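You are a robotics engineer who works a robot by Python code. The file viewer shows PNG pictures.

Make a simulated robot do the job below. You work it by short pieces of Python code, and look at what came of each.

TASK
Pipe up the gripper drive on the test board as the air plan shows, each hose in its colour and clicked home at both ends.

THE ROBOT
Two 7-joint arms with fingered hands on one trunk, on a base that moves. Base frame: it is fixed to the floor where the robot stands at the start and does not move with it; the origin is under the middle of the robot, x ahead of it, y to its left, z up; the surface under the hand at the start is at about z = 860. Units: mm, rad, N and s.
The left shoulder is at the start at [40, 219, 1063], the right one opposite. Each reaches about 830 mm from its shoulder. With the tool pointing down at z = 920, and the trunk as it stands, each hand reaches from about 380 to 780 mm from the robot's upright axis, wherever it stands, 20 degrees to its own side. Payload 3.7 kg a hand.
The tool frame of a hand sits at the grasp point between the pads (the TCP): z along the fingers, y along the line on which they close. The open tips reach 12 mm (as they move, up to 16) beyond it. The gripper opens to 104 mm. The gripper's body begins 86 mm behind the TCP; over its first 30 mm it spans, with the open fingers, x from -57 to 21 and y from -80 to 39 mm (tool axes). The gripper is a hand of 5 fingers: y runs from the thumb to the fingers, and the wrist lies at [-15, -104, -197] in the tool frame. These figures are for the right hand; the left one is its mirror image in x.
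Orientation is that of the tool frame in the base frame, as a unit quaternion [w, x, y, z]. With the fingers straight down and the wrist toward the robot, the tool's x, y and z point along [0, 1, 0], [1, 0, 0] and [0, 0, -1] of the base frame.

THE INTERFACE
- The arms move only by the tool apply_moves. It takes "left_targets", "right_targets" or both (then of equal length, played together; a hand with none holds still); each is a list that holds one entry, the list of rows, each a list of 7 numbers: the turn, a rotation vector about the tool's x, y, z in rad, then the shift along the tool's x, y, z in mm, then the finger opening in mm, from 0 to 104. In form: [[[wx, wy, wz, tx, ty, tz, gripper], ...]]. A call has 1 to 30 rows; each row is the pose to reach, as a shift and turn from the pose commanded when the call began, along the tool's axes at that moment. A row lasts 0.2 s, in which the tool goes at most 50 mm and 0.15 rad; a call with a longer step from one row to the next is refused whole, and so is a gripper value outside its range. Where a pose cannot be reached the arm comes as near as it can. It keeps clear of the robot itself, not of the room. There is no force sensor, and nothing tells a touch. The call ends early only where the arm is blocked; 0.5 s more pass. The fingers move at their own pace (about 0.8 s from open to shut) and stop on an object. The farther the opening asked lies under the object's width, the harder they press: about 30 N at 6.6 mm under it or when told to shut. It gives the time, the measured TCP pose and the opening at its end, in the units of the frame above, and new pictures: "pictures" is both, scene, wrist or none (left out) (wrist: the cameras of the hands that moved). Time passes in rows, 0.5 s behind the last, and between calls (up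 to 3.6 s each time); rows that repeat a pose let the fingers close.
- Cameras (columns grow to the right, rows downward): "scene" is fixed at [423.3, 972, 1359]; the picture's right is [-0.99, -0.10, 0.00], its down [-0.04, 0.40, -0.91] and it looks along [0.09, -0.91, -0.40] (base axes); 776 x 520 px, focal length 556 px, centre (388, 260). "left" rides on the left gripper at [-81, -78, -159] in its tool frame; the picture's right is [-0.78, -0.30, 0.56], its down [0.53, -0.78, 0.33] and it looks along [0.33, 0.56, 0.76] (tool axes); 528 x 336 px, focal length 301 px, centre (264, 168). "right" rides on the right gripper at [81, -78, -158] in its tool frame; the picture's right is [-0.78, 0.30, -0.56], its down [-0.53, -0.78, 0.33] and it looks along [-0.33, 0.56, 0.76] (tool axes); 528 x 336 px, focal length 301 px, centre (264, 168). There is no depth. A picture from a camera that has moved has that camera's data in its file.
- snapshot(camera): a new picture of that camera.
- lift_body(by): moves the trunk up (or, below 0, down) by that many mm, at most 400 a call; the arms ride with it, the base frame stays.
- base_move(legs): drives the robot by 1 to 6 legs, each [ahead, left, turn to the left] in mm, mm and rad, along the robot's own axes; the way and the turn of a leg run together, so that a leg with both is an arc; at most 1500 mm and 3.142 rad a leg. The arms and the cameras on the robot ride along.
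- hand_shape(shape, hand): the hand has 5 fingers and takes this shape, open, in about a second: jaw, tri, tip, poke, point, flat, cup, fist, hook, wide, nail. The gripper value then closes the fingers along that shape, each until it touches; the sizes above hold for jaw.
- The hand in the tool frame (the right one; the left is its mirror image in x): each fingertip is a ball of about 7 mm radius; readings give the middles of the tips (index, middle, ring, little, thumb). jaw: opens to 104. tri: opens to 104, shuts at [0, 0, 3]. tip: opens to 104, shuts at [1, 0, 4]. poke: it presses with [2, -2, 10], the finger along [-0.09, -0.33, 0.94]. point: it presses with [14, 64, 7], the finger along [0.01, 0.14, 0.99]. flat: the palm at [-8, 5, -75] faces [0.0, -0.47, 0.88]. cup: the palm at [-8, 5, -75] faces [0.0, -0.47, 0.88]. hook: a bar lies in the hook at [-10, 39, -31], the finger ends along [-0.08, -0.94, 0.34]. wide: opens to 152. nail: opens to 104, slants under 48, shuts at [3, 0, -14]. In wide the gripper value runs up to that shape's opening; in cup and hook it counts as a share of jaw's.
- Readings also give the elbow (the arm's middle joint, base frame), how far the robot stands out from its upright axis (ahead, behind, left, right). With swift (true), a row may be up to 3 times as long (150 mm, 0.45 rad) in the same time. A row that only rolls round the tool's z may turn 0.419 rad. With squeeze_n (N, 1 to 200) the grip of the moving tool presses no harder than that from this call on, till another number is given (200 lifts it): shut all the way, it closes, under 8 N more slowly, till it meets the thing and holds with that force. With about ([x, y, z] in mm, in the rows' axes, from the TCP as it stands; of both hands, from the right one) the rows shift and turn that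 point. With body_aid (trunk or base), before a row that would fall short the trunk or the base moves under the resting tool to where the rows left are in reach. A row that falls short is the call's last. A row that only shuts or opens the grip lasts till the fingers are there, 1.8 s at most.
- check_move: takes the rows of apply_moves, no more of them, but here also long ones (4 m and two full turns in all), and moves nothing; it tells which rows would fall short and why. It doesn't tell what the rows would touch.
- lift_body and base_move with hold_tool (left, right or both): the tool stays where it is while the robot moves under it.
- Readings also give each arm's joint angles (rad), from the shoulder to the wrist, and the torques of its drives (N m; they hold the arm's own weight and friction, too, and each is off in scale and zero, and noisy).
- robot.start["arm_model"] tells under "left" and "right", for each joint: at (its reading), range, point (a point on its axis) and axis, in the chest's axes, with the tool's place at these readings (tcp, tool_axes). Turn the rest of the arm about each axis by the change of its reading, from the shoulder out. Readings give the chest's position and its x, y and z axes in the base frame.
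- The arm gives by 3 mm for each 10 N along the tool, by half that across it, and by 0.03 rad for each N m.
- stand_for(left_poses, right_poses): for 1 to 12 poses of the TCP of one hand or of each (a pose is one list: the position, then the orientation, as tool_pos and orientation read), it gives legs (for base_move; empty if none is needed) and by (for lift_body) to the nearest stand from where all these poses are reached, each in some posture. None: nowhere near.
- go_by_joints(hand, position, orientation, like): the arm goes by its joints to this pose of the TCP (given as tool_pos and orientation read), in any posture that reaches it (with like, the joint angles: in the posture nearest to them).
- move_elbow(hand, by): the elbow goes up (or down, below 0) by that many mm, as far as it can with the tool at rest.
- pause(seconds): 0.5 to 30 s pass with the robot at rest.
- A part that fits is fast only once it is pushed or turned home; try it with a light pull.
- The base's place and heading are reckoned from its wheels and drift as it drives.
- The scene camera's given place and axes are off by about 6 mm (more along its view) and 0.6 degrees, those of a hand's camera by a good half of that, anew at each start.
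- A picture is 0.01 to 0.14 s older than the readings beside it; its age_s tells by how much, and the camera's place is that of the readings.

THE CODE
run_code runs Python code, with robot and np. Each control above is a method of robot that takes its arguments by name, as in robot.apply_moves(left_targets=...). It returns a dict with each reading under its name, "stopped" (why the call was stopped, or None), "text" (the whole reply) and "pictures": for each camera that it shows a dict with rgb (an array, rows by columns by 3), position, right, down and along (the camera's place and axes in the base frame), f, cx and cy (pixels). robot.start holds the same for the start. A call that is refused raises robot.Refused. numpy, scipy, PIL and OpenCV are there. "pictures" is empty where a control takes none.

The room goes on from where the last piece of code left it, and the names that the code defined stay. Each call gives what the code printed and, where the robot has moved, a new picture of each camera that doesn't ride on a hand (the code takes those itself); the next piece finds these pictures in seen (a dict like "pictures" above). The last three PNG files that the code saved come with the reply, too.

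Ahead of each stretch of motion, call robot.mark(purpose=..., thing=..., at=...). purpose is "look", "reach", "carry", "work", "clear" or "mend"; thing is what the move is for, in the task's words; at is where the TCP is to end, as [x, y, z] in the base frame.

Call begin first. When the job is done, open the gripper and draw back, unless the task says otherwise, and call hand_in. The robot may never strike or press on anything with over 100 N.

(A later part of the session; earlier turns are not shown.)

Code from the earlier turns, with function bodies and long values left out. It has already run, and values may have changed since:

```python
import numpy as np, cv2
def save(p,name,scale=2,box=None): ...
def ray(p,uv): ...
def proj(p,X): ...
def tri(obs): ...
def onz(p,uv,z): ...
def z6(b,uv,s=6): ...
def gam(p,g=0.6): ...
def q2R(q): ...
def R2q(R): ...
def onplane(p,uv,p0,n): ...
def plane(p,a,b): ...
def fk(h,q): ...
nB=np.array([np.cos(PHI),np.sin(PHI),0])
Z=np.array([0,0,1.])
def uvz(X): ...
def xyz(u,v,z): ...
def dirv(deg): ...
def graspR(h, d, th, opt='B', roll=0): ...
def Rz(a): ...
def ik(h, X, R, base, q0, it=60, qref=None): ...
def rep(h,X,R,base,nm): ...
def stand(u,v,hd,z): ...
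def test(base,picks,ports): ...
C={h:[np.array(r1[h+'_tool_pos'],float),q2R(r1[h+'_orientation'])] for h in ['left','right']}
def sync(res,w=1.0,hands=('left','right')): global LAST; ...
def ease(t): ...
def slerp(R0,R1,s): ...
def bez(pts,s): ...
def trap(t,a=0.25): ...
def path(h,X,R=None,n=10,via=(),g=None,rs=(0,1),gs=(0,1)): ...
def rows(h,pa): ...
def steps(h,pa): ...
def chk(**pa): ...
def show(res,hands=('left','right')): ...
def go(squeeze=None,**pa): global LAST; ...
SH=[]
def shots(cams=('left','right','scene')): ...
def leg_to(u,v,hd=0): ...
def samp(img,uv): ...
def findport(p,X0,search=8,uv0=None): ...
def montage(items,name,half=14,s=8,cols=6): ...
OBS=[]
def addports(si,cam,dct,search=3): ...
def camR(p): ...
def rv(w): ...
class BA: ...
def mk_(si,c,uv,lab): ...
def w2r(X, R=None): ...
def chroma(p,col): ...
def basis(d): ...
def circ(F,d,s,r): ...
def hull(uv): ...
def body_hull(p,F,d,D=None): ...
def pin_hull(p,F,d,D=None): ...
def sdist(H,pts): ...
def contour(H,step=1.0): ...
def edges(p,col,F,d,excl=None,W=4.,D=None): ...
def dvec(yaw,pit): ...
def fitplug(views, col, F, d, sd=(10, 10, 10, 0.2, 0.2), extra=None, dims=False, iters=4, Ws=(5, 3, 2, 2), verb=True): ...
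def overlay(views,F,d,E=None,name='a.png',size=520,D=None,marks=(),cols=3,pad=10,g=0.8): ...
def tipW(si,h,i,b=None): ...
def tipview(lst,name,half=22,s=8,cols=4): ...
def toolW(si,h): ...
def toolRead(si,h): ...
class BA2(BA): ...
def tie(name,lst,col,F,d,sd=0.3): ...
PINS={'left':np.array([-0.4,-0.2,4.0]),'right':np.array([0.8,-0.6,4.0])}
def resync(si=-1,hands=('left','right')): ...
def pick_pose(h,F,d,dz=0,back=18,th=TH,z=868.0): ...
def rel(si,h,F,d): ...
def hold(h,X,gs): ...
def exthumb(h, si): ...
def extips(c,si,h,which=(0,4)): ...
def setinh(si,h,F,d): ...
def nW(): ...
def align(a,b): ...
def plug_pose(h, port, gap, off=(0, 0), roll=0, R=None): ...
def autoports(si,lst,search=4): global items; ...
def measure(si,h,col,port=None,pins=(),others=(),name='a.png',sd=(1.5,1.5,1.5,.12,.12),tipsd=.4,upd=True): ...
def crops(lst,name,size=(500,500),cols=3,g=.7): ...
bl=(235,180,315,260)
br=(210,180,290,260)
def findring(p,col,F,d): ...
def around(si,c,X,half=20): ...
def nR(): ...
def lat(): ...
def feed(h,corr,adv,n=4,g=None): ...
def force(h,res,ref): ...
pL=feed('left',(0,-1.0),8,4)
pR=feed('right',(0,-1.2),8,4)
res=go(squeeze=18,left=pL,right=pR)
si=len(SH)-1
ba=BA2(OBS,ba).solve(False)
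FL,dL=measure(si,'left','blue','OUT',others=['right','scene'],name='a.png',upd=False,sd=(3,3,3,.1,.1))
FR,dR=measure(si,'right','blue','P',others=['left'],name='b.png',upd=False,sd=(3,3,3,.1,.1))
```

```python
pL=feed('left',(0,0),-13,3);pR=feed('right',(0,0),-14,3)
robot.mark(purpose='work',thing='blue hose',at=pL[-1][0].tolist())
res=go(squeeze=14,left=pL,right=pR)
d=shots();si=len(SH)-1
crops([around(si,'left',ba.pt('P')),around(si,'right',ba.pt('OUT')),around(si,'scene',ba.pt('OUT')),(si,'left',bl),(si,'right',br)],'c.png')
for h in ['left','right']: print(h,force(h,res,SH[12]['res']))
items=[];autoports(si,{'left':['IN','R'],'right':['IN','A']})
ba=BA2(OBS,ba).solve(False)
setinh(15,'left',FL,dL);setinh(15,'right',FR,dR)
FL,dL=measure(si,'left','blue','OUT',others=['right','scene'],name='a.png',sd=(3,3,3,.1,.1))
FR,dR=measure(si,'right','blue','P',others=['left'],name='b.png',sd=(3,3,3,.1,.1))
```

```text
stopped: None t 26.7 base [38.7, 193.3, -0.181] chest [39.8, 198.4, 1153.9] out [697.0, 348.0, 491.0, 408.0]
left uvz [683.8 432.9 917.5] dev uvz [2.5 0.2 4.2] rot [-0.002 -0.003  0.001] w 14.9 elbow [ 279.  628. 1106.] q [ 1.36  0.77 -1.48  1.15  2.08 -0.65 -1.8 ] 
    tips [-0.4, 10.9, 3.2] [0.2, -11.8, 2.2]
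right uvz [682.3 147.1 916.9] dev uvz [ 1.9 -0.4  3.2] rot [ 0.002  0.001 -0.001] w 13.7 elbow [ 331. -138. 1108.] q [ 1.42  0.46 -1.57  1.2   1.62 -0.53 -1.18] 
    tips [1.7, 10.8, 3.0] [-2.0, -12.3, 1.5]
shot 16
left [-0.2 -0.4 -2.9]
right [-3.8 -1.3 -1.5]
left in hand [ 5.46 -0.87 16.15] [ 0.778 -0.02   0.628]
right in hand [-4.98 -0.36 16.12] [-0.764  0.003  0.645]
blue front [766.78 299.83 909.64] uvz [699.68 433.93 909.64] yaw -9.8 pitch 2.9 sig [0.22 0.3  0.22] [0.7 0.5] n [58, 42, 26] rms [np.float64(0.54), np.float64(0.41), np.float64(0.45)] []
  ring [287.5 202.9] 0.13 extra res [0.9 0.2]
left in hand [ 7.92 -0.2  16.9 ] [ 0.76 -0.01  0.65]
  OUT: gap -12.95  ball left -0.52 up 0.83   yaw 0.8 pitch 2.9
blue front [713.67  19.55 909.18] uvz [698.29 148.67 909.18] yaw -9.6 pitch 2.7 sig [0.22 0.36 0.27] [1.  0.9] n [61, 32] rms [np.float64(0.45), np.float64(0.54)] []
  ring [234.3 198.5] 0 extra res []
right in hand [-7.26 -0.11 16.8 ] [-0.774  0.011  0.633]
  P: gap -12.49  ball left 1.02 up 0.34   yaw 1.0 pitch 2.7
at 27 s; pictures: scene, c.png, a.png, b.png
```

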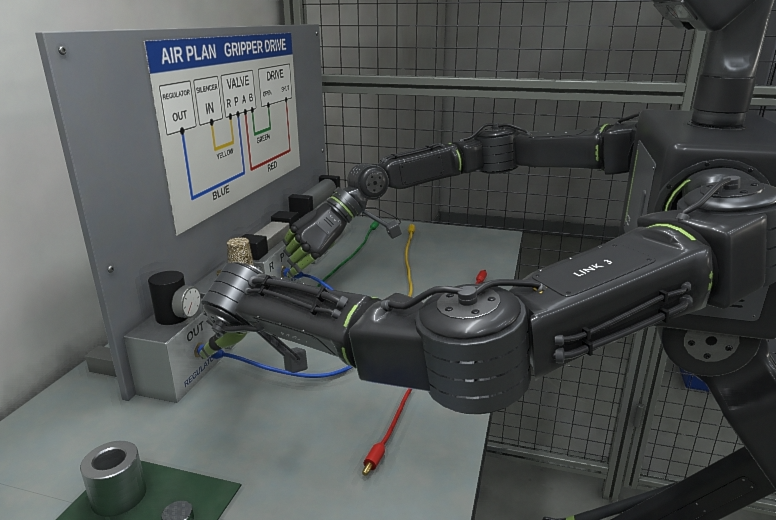

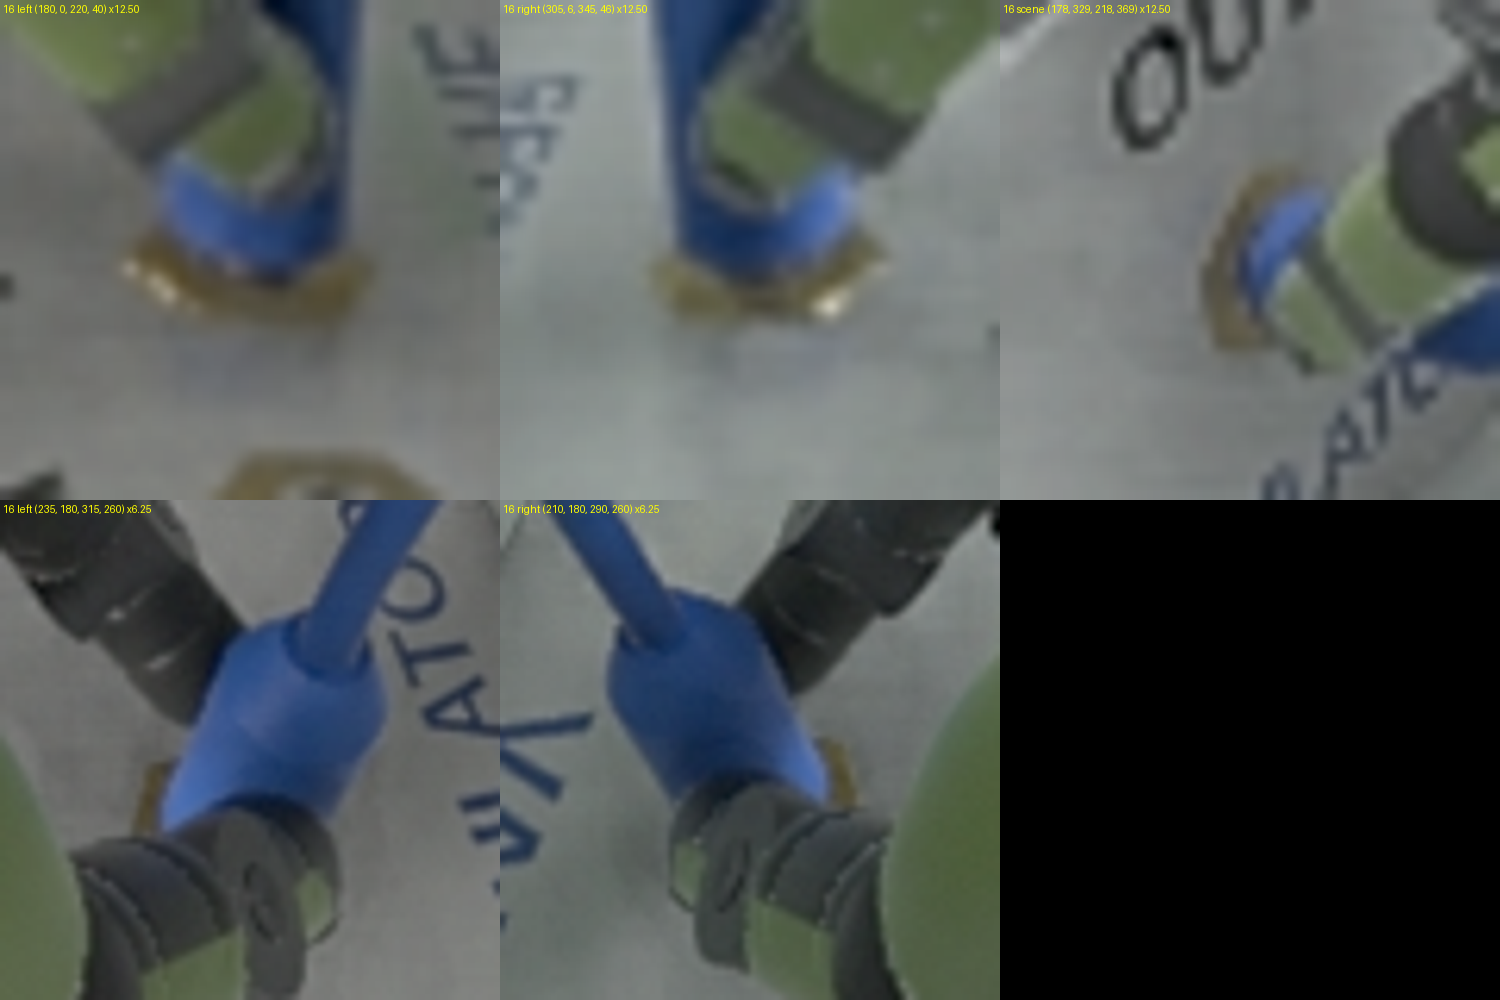

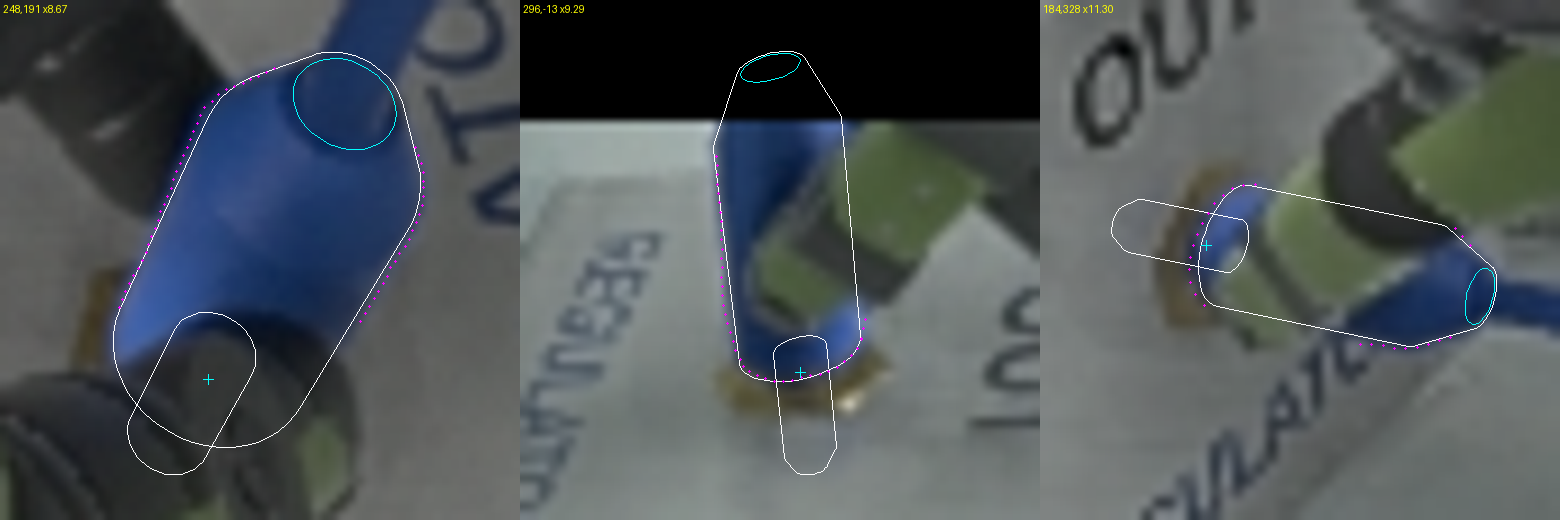

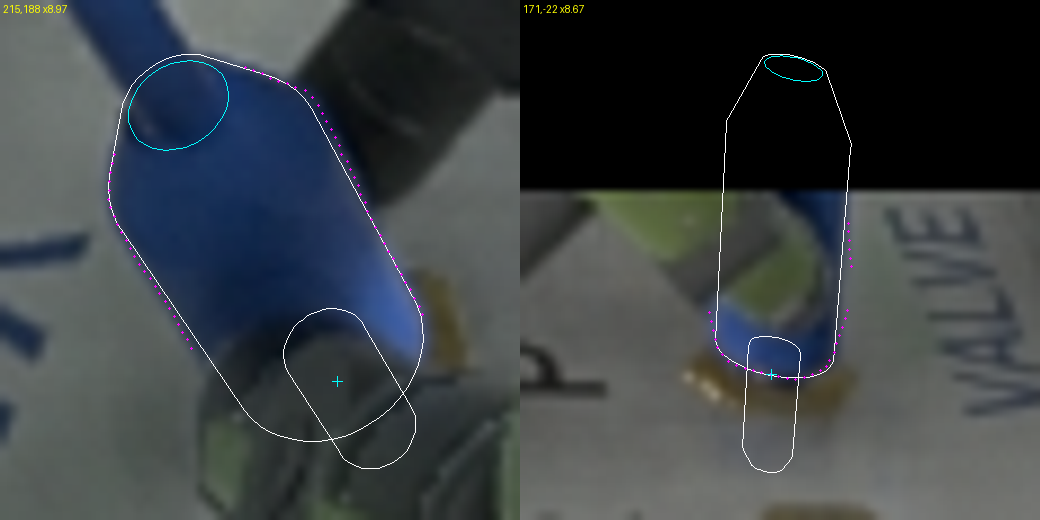

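```python
ERR={'left':np.array([0,.7,1.3]),'right':np.array([-.6,-.4,.8])}
def behind(h,port,s,dz=-1.0):
    R=C[h][1];X=w2r(ba.pt(port)+nW()*s+Z*dz)-R@PINS[h]
    return X-xyz(*ERR[h])
def regrip(h,port,s=-49,g=7):
    p0,R=C[h];X=behind(h,port,s)
    return [(p0+(X-p0)*a,R,gg) for a,gg in [(0,22),(.25,22),(.7,21),(1,17),(1,g),(1,g)]]
pL=regrip('left','OUT');pR=regrip('right','P')
print(uvz(pL[-1][0]-C['left'][0]),uvz(pR[-1][0]-C['right'][0]))
robot.mark(purpose='work',thing='blue hose',at=pL[-1][0].tolist())
res=go(squeeze=20,left=pL,right=pR)
d=shots();si=len(SH)-1
crops([around(si,'left',ba.pt('P')-nB*25,35),around(si,'right',ba.pt('OUT')-nB*25,35),around(si,'scene',ba.pt('OUT')-nB*25,35),(si,'left',bl),(si,'right',br)],'c.png')
for h in ['left','right']: print(h,force(h,res,SH[12]['res']))
```

```text
[-28.7045   0.2706  -2.9946] [-28.3403   0.6314  -2.5471]
stopped: None t 29.4 base [38.2, 193.3, -0.181] chest [40.0, 198.1, 1153.9] out [667.0, 348.0, 513.0, 430.0]
left uvz [652.7 433.8 911.2] dev uvz [0.2 0.8 0.9] rot [ 0.001 -0.     0.   ] w 7.2 elbow [ 257.  645. 1109.] q [ 1.35  0.86 -1.51  1.32  2.02 -0.59 -1.71] 
    tips [-1.3, 7.8, 3.6] [0.4, -8.7, 1.9]
right uvz [652.2 147.  911.7] dev uvz [ 0.2 -1.1  0.5] rot [0.001 0.006 0.003] w 8.9 elbow [ 319. -159. 1113.] q [ 1.43  0.53 -1.62  1.37  1.48 -0.5  -0.99] 
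    tips [1.1, 7.5, 2.6] [0.3, -8.7, 1.9]
shot 17
left [ 0.1  0.2 -1.2]
right [-1.6 -0.1 -1.4]
at 29 s; pictures: scene, c.png
```

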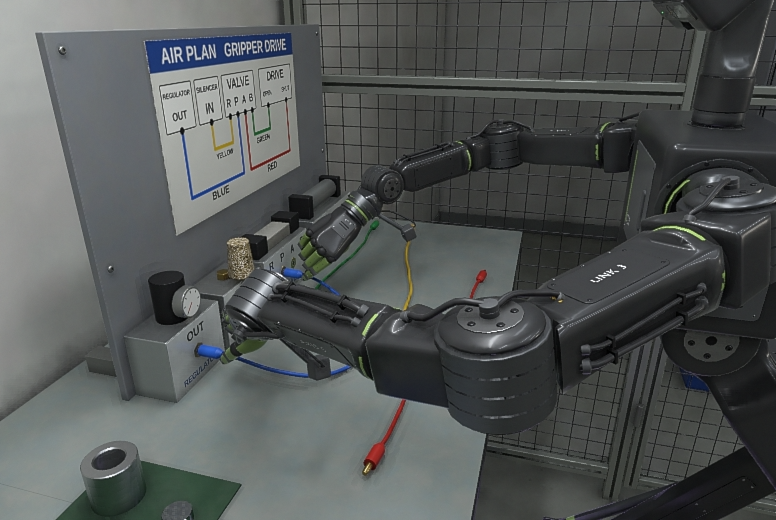

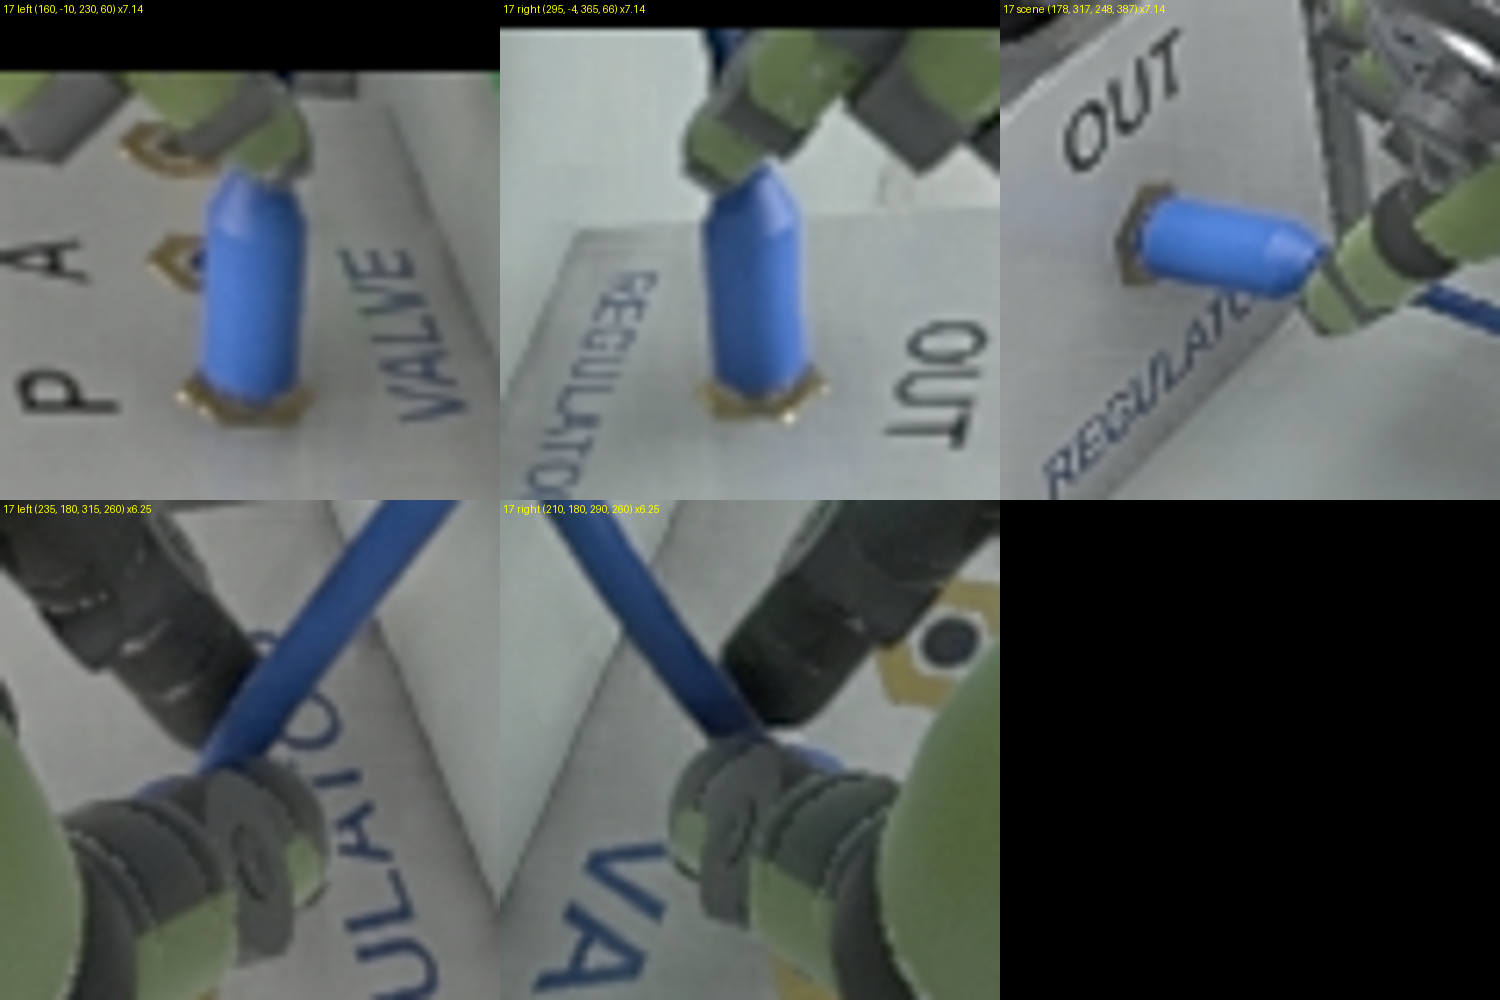

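```python
items=[];autoports(si,{'left':['IN','R'],'right':['IN','A']})
ba=BA2(OBS,ba).solve(False)
def seat(si,port,col,views,name=None,s0=-3.,h=None):
    n=nW();Pp=ba.pt(port);v=[(ba.cam(si,c),(extips(c,si,h) if h else None)) for c in views]
    def extra(F,d):
        e=F-Pp;return np.array([e@np.cross(Z,n),e[2]])/0.15
    F,d,E,D=fitplug(v,col,Pp+n*s0,n,sd=(4,4,4,.04,.04),extra=extra,verb=False,Ws=(4,2,2,2))
    print(f'{port}: front {-(F-Pp)@n:.2f} mm off the face, yaw {np.degrees(np.arcsin(d@np.cross(Z,n))):.1f} pitch {np.degrees(np.arcsin(d[2])):.1f} n',[len(e) for e in E],rel(si,h,F,d) if h else '')
    if name: overlay(v,F,d,E,name,marks=[Pp,circ(Pp,n,0,8)],pad=6)
    return F,d
FL,dL=seat(si,'OUT','blue',['right','scene'],'a.png',h='left');FR,dR=seat(si,'P','blue',['left'],'b.png',h='right')
```

```text
OUT: front 3.70 mm off the face, yaw 0.4 pitch 0.0 n [68, 54] [array([-46.7,  -8. ,  -3. ]), array([-46.6,   8.3,  -0.7])]
P: front 3.76 mm off the face, yaw -0.1 pitch 1.8 n [70] [array([-46. ,   8.7,   0.7]), array([-45.7,  -7.2,   1.8])]
at 29 s; pictures: a.png, b.png
```

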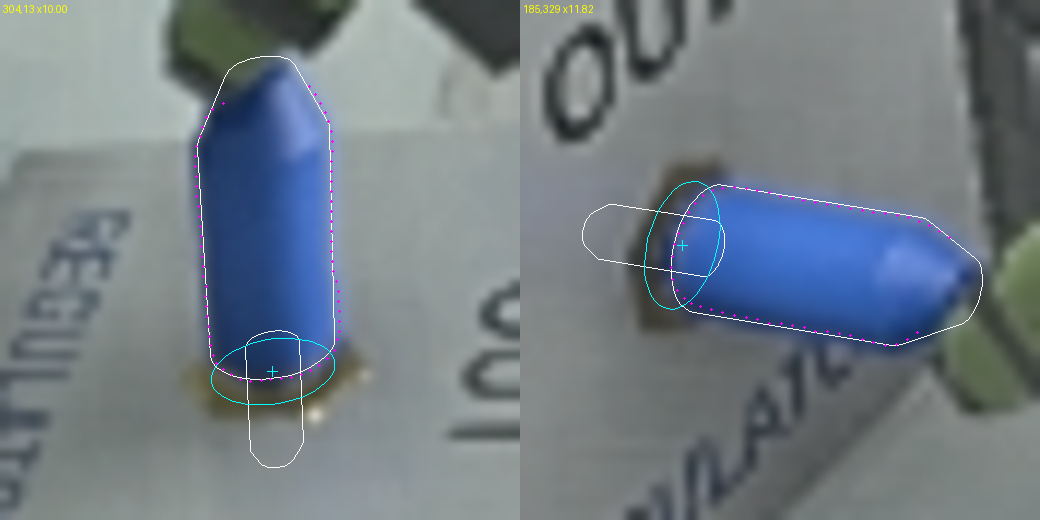

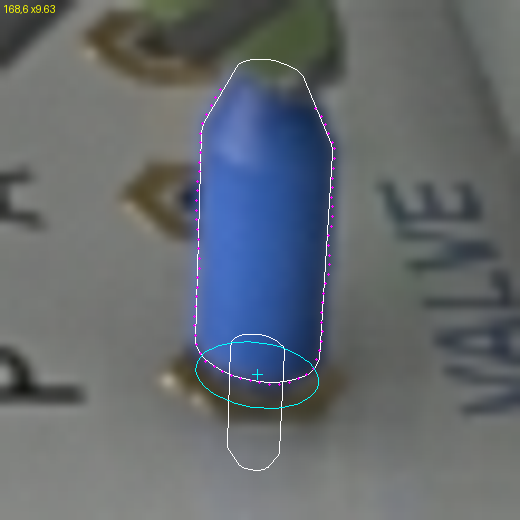

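```python
pL=feed('left',(0,1.3),22,6);pR=feed('right',(-0.5,0),22,6)
robot.mark(purpose='work',thing='blue hose',at=pL[-1][0].tolist())
res=go(squeeze=20,left=pL,right=pR)
d=shots();si=len(SH)-1
crops([around(si,'left',ba.pt('P')-nB*25,35),around(si,'right',ba.pt('OUT')-nB*25,35),around(si,'scene',ba.pt('OUT')-nB*25,35),(si,'left',bl),(si,'right',br)],'c.png')
for h in ['left','right']: print(h,force(h,res,SH[12]['res']))
items=[];autoports(si,{'left':['IN','R'],'right':['IN','A']})
ba=BA2(OBS,ba).solve(False)
FL,dL=seat(si,'OUT','blue',['right','scene'],'a.png',h='left');FR,dR=seat(si,'P','blue',['left'],'b.png',h='right')
```

```text
stopped: None t 31.2 base [38.0, 193.3, -0.181] chest [33.5, 198.9, 1154.3] out [682.0, 352.0, 496.0, 414.0]
left uvz [666.  433.4 913.6] dev uvz [-8.5  0.5  2. ] rot [ 0.005  0.009 -0.007] w 3.3 elbow [ 271.  631. 1102.] q [ 1.34  0.79 -1.47  1.19  2.06 -0.66 -1.77] 
    tips [-1.1, 11.4, 5.4] [-4.3, -13.1, 3.9]
right uvz [661.5 147.9 915. ] dev uvz [-12.5   0.4   3.8] rot [0.003 0.017 0.005] w 8.0 elbow [ 327. -147. 1108.] q [ 1.41  0.48 -1.57  1.25  1.59 -0.54 -1.13] 
    tips [1.9, 8.2, 4.4] [7.0, -7.9, 2.3]
shot 18
left [10.8 -0.7 -1. ]
right [20.7  3.5 -5.4]
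OUT: front 3.74 mm off the face, yaw 1.9 pitch -0.1 n [46, 42] [array([-32. , -11.4,  -1.5]), array([-34.5,  12.9,  -2.6])]
P: front 3.62 mm off the face, yaw -1.5 pitch 4.2 n [60] [array([-35.9,   9.3,   2.9]), array([-40.6,  -6.7,   1.5])]
at 31 s; pictures: scene, c.png, a.png, b.png
```

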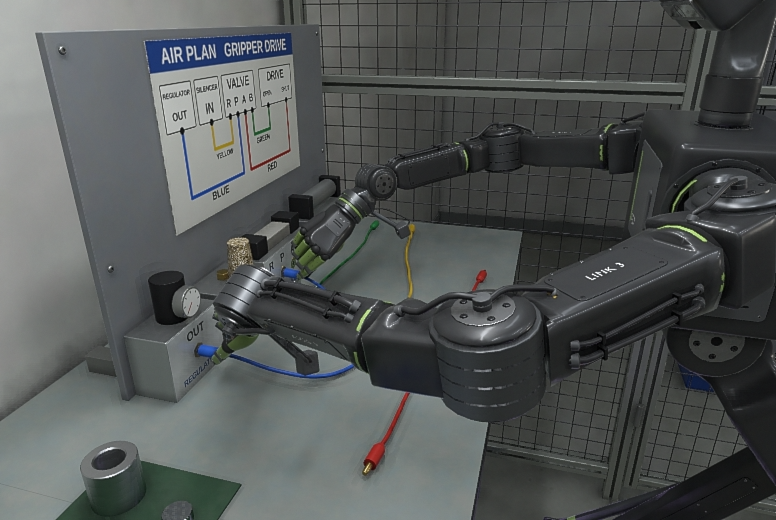

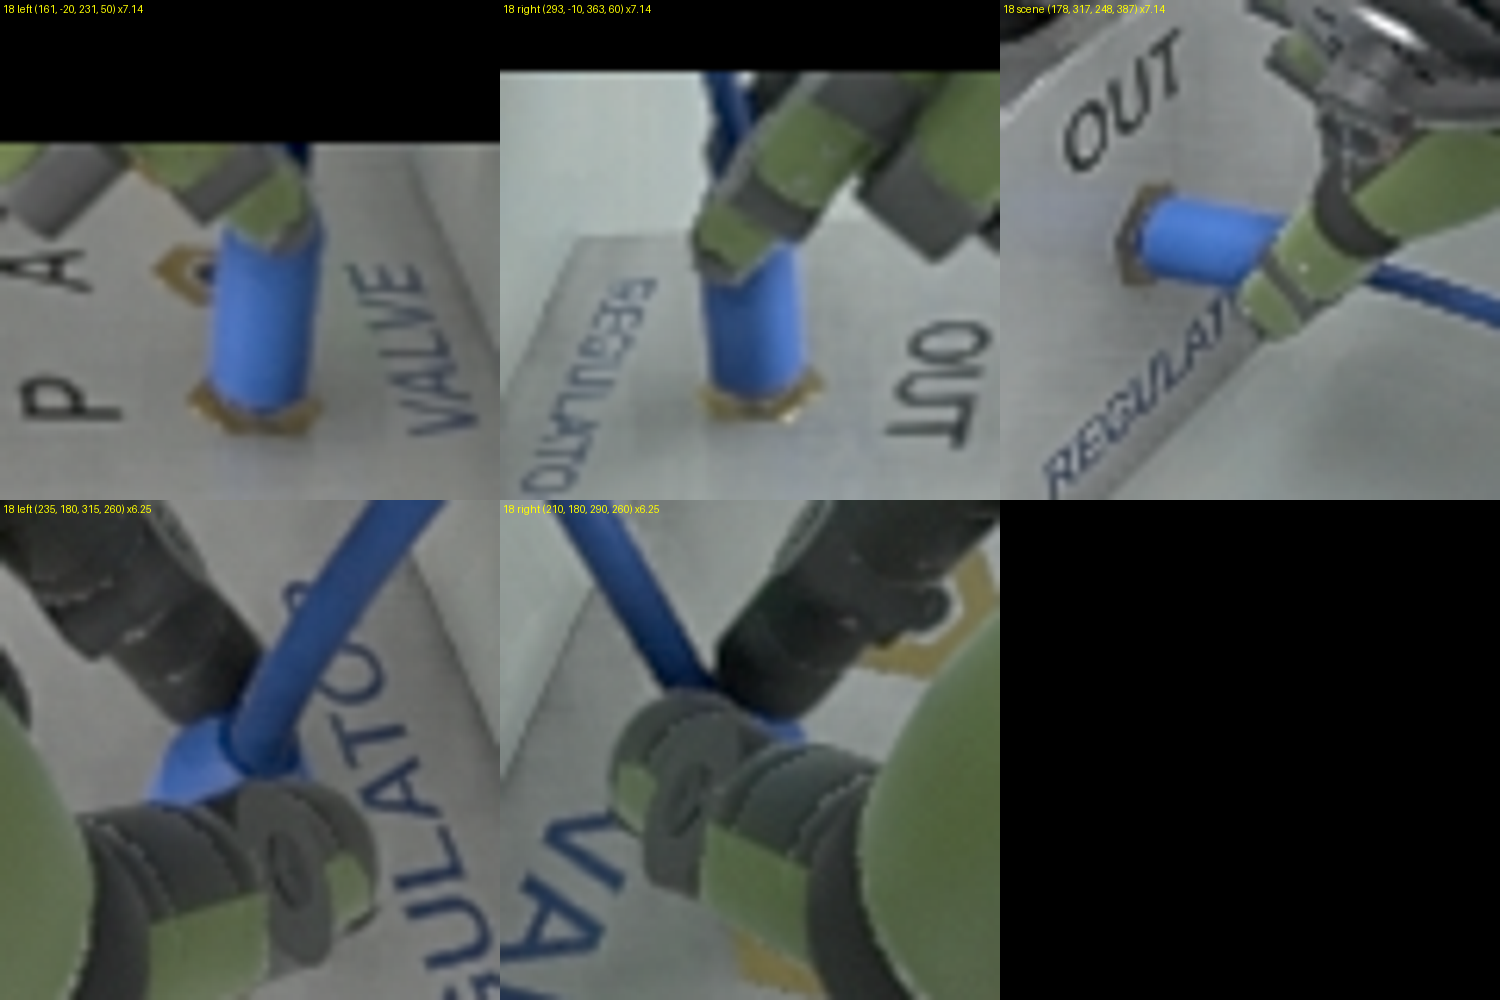

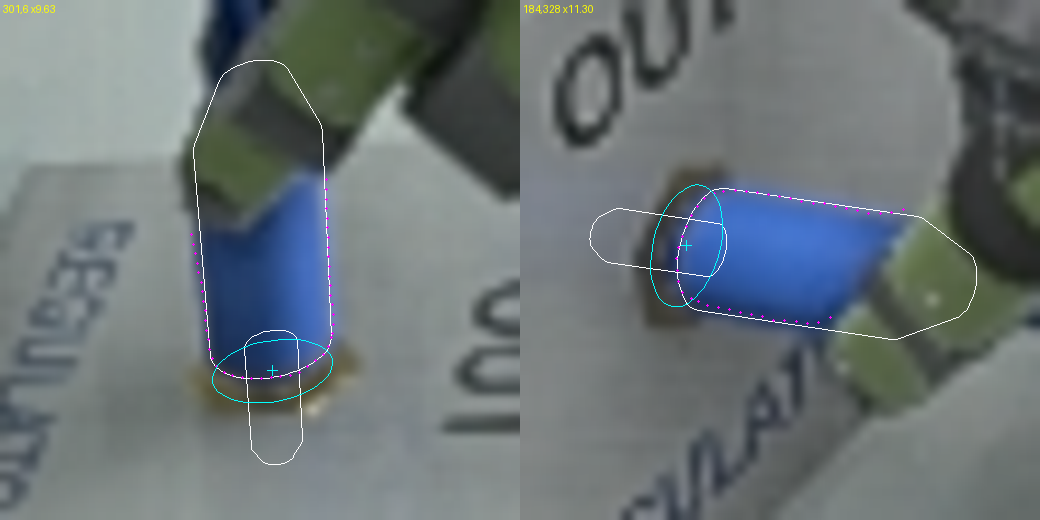

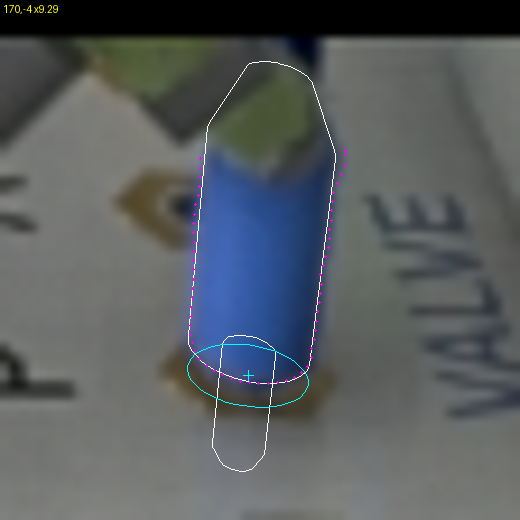

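```python
pL=feed('left',(0,0),-3,4,g=22);pR=feed('right',(0,-1.5),6,4,g=0)
robot.mark(purpose='work',thing='blue hose',at=pR[-1][0].tolist())
res=go(squeeze=25,left=pL,right=pR)
d=shots();si=len(SH)-1
crops([around(si,'left',ba.pt('P')-nB*25,35),around(si,'right',ba.pt('OUT')-nB*25,35),around(si,'scene',ba.pt('OUT')-nB*25,35),(si,'left',bl),(si,'right',br)],'c.png')
for h in ['left','right']: print(h,force(h,res,SH[12]['res']))
items=[];autoports(si,{'left':['IN','R'],'right':['IN','A']})
ba=BA2(OBS,ba).solve(False)
FL,dL=seat(si,'OUT','blue',['right','scene'],'a.png',h='left');FR,dR=seat(si,'P','blue',['left'],'b.png',h='right')
```

```text
stopped: None t 33.4 base [38.2, 193.3, -0.181] chest [33.2, 198.6, 1154.3] out [687.0, 352.0, 493.0, 412.0]
left uvz [671.  433.  912.7] dev uvz [-0.6  0.1  1.1] rot [ 0.002 -0.    -0.001] w 21.2 elbow [ 273.  629. 1100.] q [ 1.33  0.78 -1.45  1.16  2.06 -0.66 -1.79] 
    tips [0.6, 18.3, 3.9] [-0.3, -18.5, 2.5]
right uvz [664.7 146.9 914.3] dev uvz [-15.4  -0.6   4.6] rot [0.005 0.021 0.008] w 9.1 elbow [ 330. -143. 1107.] q [ 1.4   0.47 -1.56  1.23  1.61 -0.55 -1.16] 
    tips [1.2, 9.3, 2.6] [9.7, -7.9, 1.9]
shot 19
left [-0.3  0.6  0.3]
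right [29.9  4.5 -8.1]
OUT: front 3.72 mm off the face, yaw 2.4 pitch 1.7 n [40, 31] [array([-27.2, -17.9,   0.3]), array([-27.3,  18.7,   0.7])]
P: front 3.34 mm off the face, yaw -1.7 pitch 6.3 n [60] [array([-34. ,  10.7,   5.4]), array([-40.6,  -6.6,   1.1])]
at 33 s; pictures: scene, c.png, a.png, b.png
```

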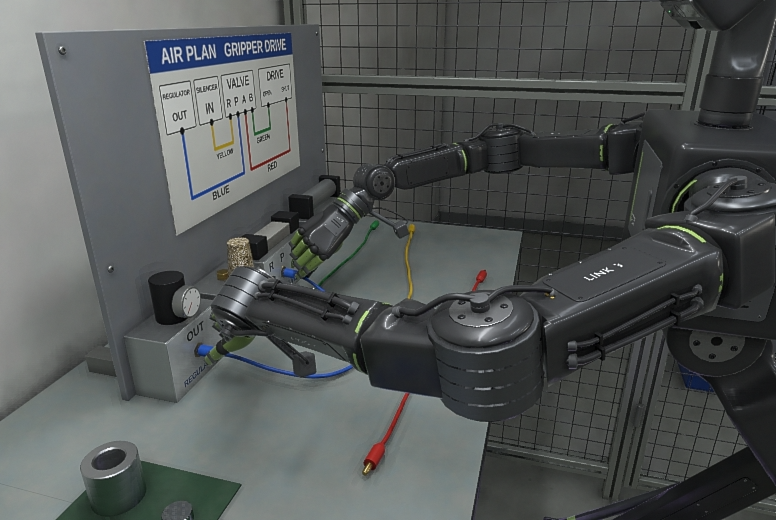

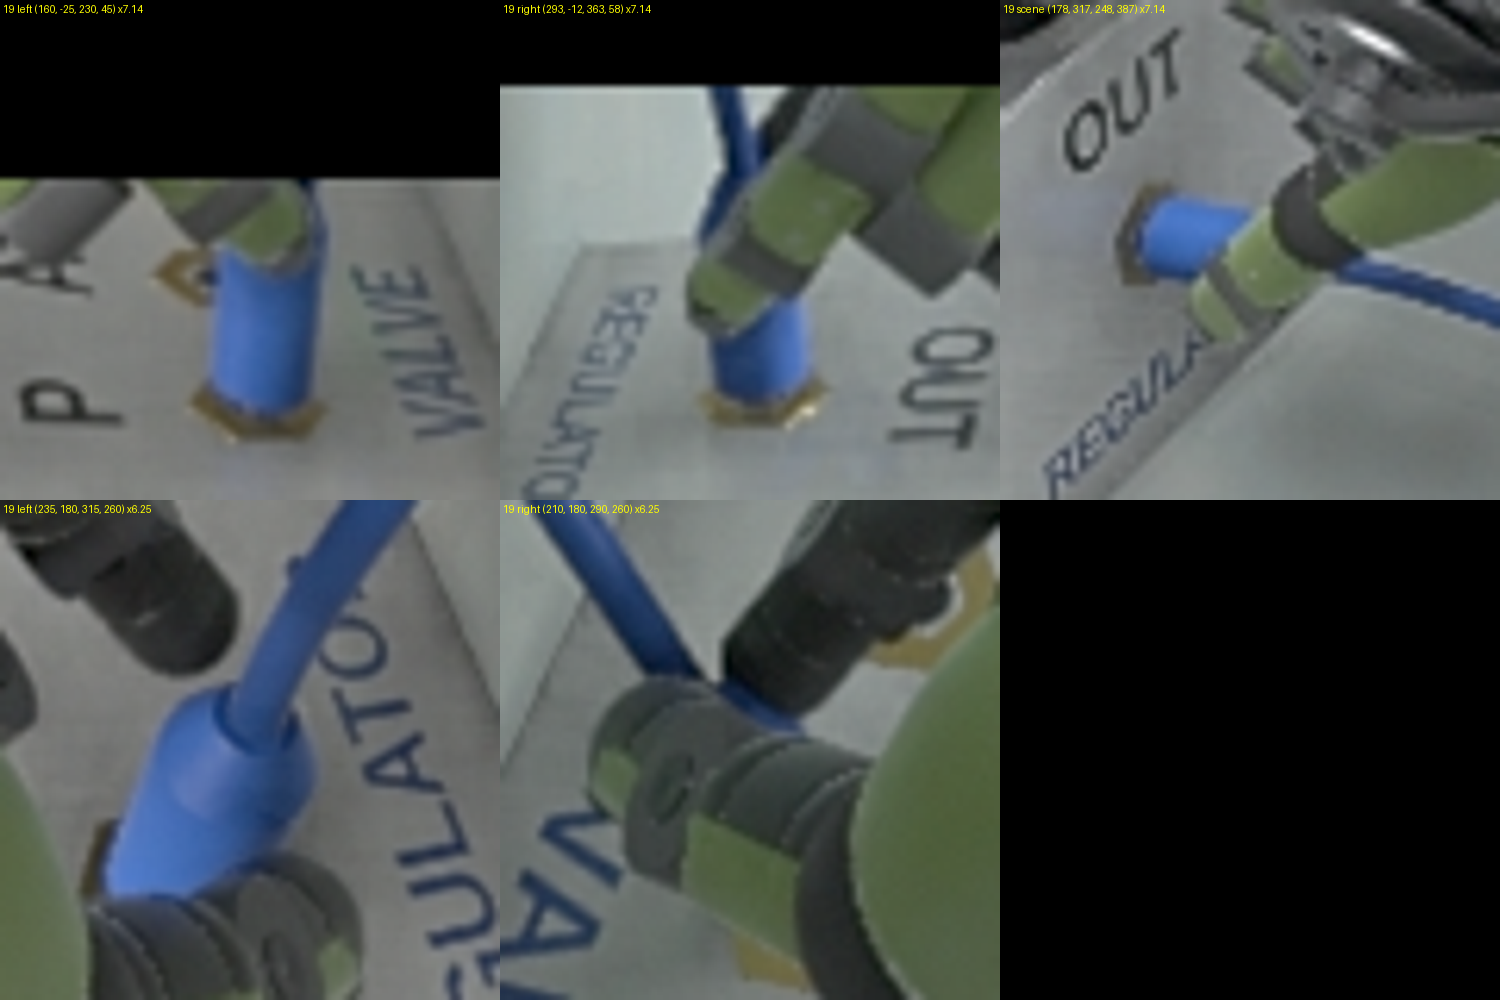

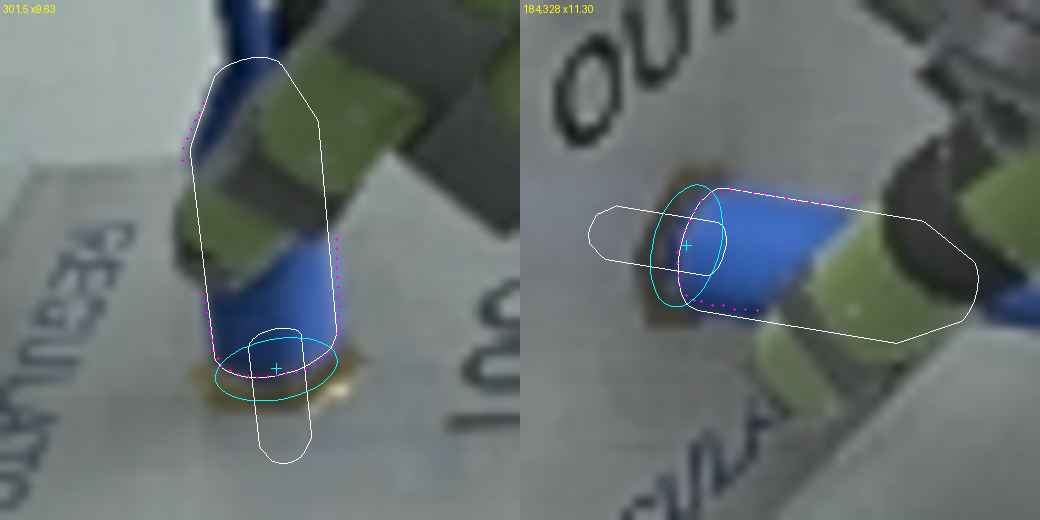

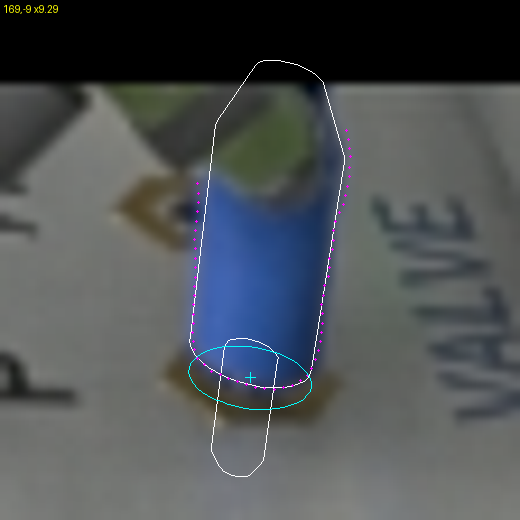

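```python
XL=behind('left','OUT',-22,-.8);XR=behind('right','P',-22,-.8);RL=C['left'][1];RR=C['right'][1];l0=C['left'][0];r0=C['right'][0];n=nR()
pR=[(r0-n*9,RR,0),(r0-n*18+Z,RR,12),(r0-n*20+Z,RR,24),(r0-n*20+Z,RR,24),((r0-n*20+XR)/2,RR,24),(XR,RR,22),(XR,RR,0),(XR,RR,0)]+[(XR-n*k,RR,0) for k in (3,6,8)]
pL=[(l0+(XL-l0)*min(1,k/5),RL,22) for k in range(6)]+[(XL,RL,0),(XL,RL,0)]+[(XL-n*k,RL,0) for k in (3,6,8)]
robot.mark(purpose='work',thing='blue hose',at=pL[-1][0].tolist())
res=go(squeeze=14,left=pL,right=pR)
d=shots();si=len(SH)-1
crops([around(si,'left',ba.pt('P')-nB*25,35),around(si,'right',ba.pt('OUT')-nB*25,35),around(si,'scene',ba.pt('OUT')-nB*25,35),(si,'left',bl),(si,'right',br)],'c.png')
for h in ['left','right']: print(h,force(h,res,SH[12]['res']))
items=[];autoports(si,{'left':['IN','R'],'right':['IN','A']})
ba=BA2(OBS,ba).solve(False)
FL,dL=seat(si,'OUT','blue',['right','scene'],'a.png',h='left');FR,dR=seat(si,'P','blue',['left'],'b.png',h='right')
```

```text
stopped: None t 36.6 base [38.4, 193.3, -0.181] chest [43.2, 198.8, 1155.7] out [694.0, 346.0, 496.0, 416.0]
left uvz [677.4 434.9 908.8] dev uvz [ 5.6  1.9 -1.7] rot [ 0.002  0.001 -0.001] w 7.1 elbow [ 275.  633. 1100.] q [ 1.33  0.78 -1.44  1.18  2.05 -0.65 -1.79] 
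    tips [-0.5, 12.6, 4.4] [1.0, -10.6, 2.6]
right uvz [674.3 145.3 911.7] dev uvz [ 3.1 -2.8  0.4] rot [-0.002  0.002 -0.001] w 12.1 elbow [ 326. -146. 1112.] q [ 1.42  0.48 -1.58  1.26  1.57 -0.52 -1.11] 
    tips [2.7, 11.2, 4.1] [-1.2, -14.5, 2.2]
shot 20
left [-5.3  0.7  1. ]
right [-4.2  1.1 -0.4]
OUT: front 8.55 mm off the face, yaw 0.0 pitch -6.5 n [26, 23] [array([-15.4, -11.1,  -7.5]), array([-15.9,  11.8,  -5.2])]
P: front 2.63 mm off the face, yaw 0.2 pitch -2.2 n [20] [array([-27.4,  12.3,  -4.6]), array([-25.8, -13.1,  -0.4])]
at 37 s; pictures: scene, c.png, a.png, b.png
```

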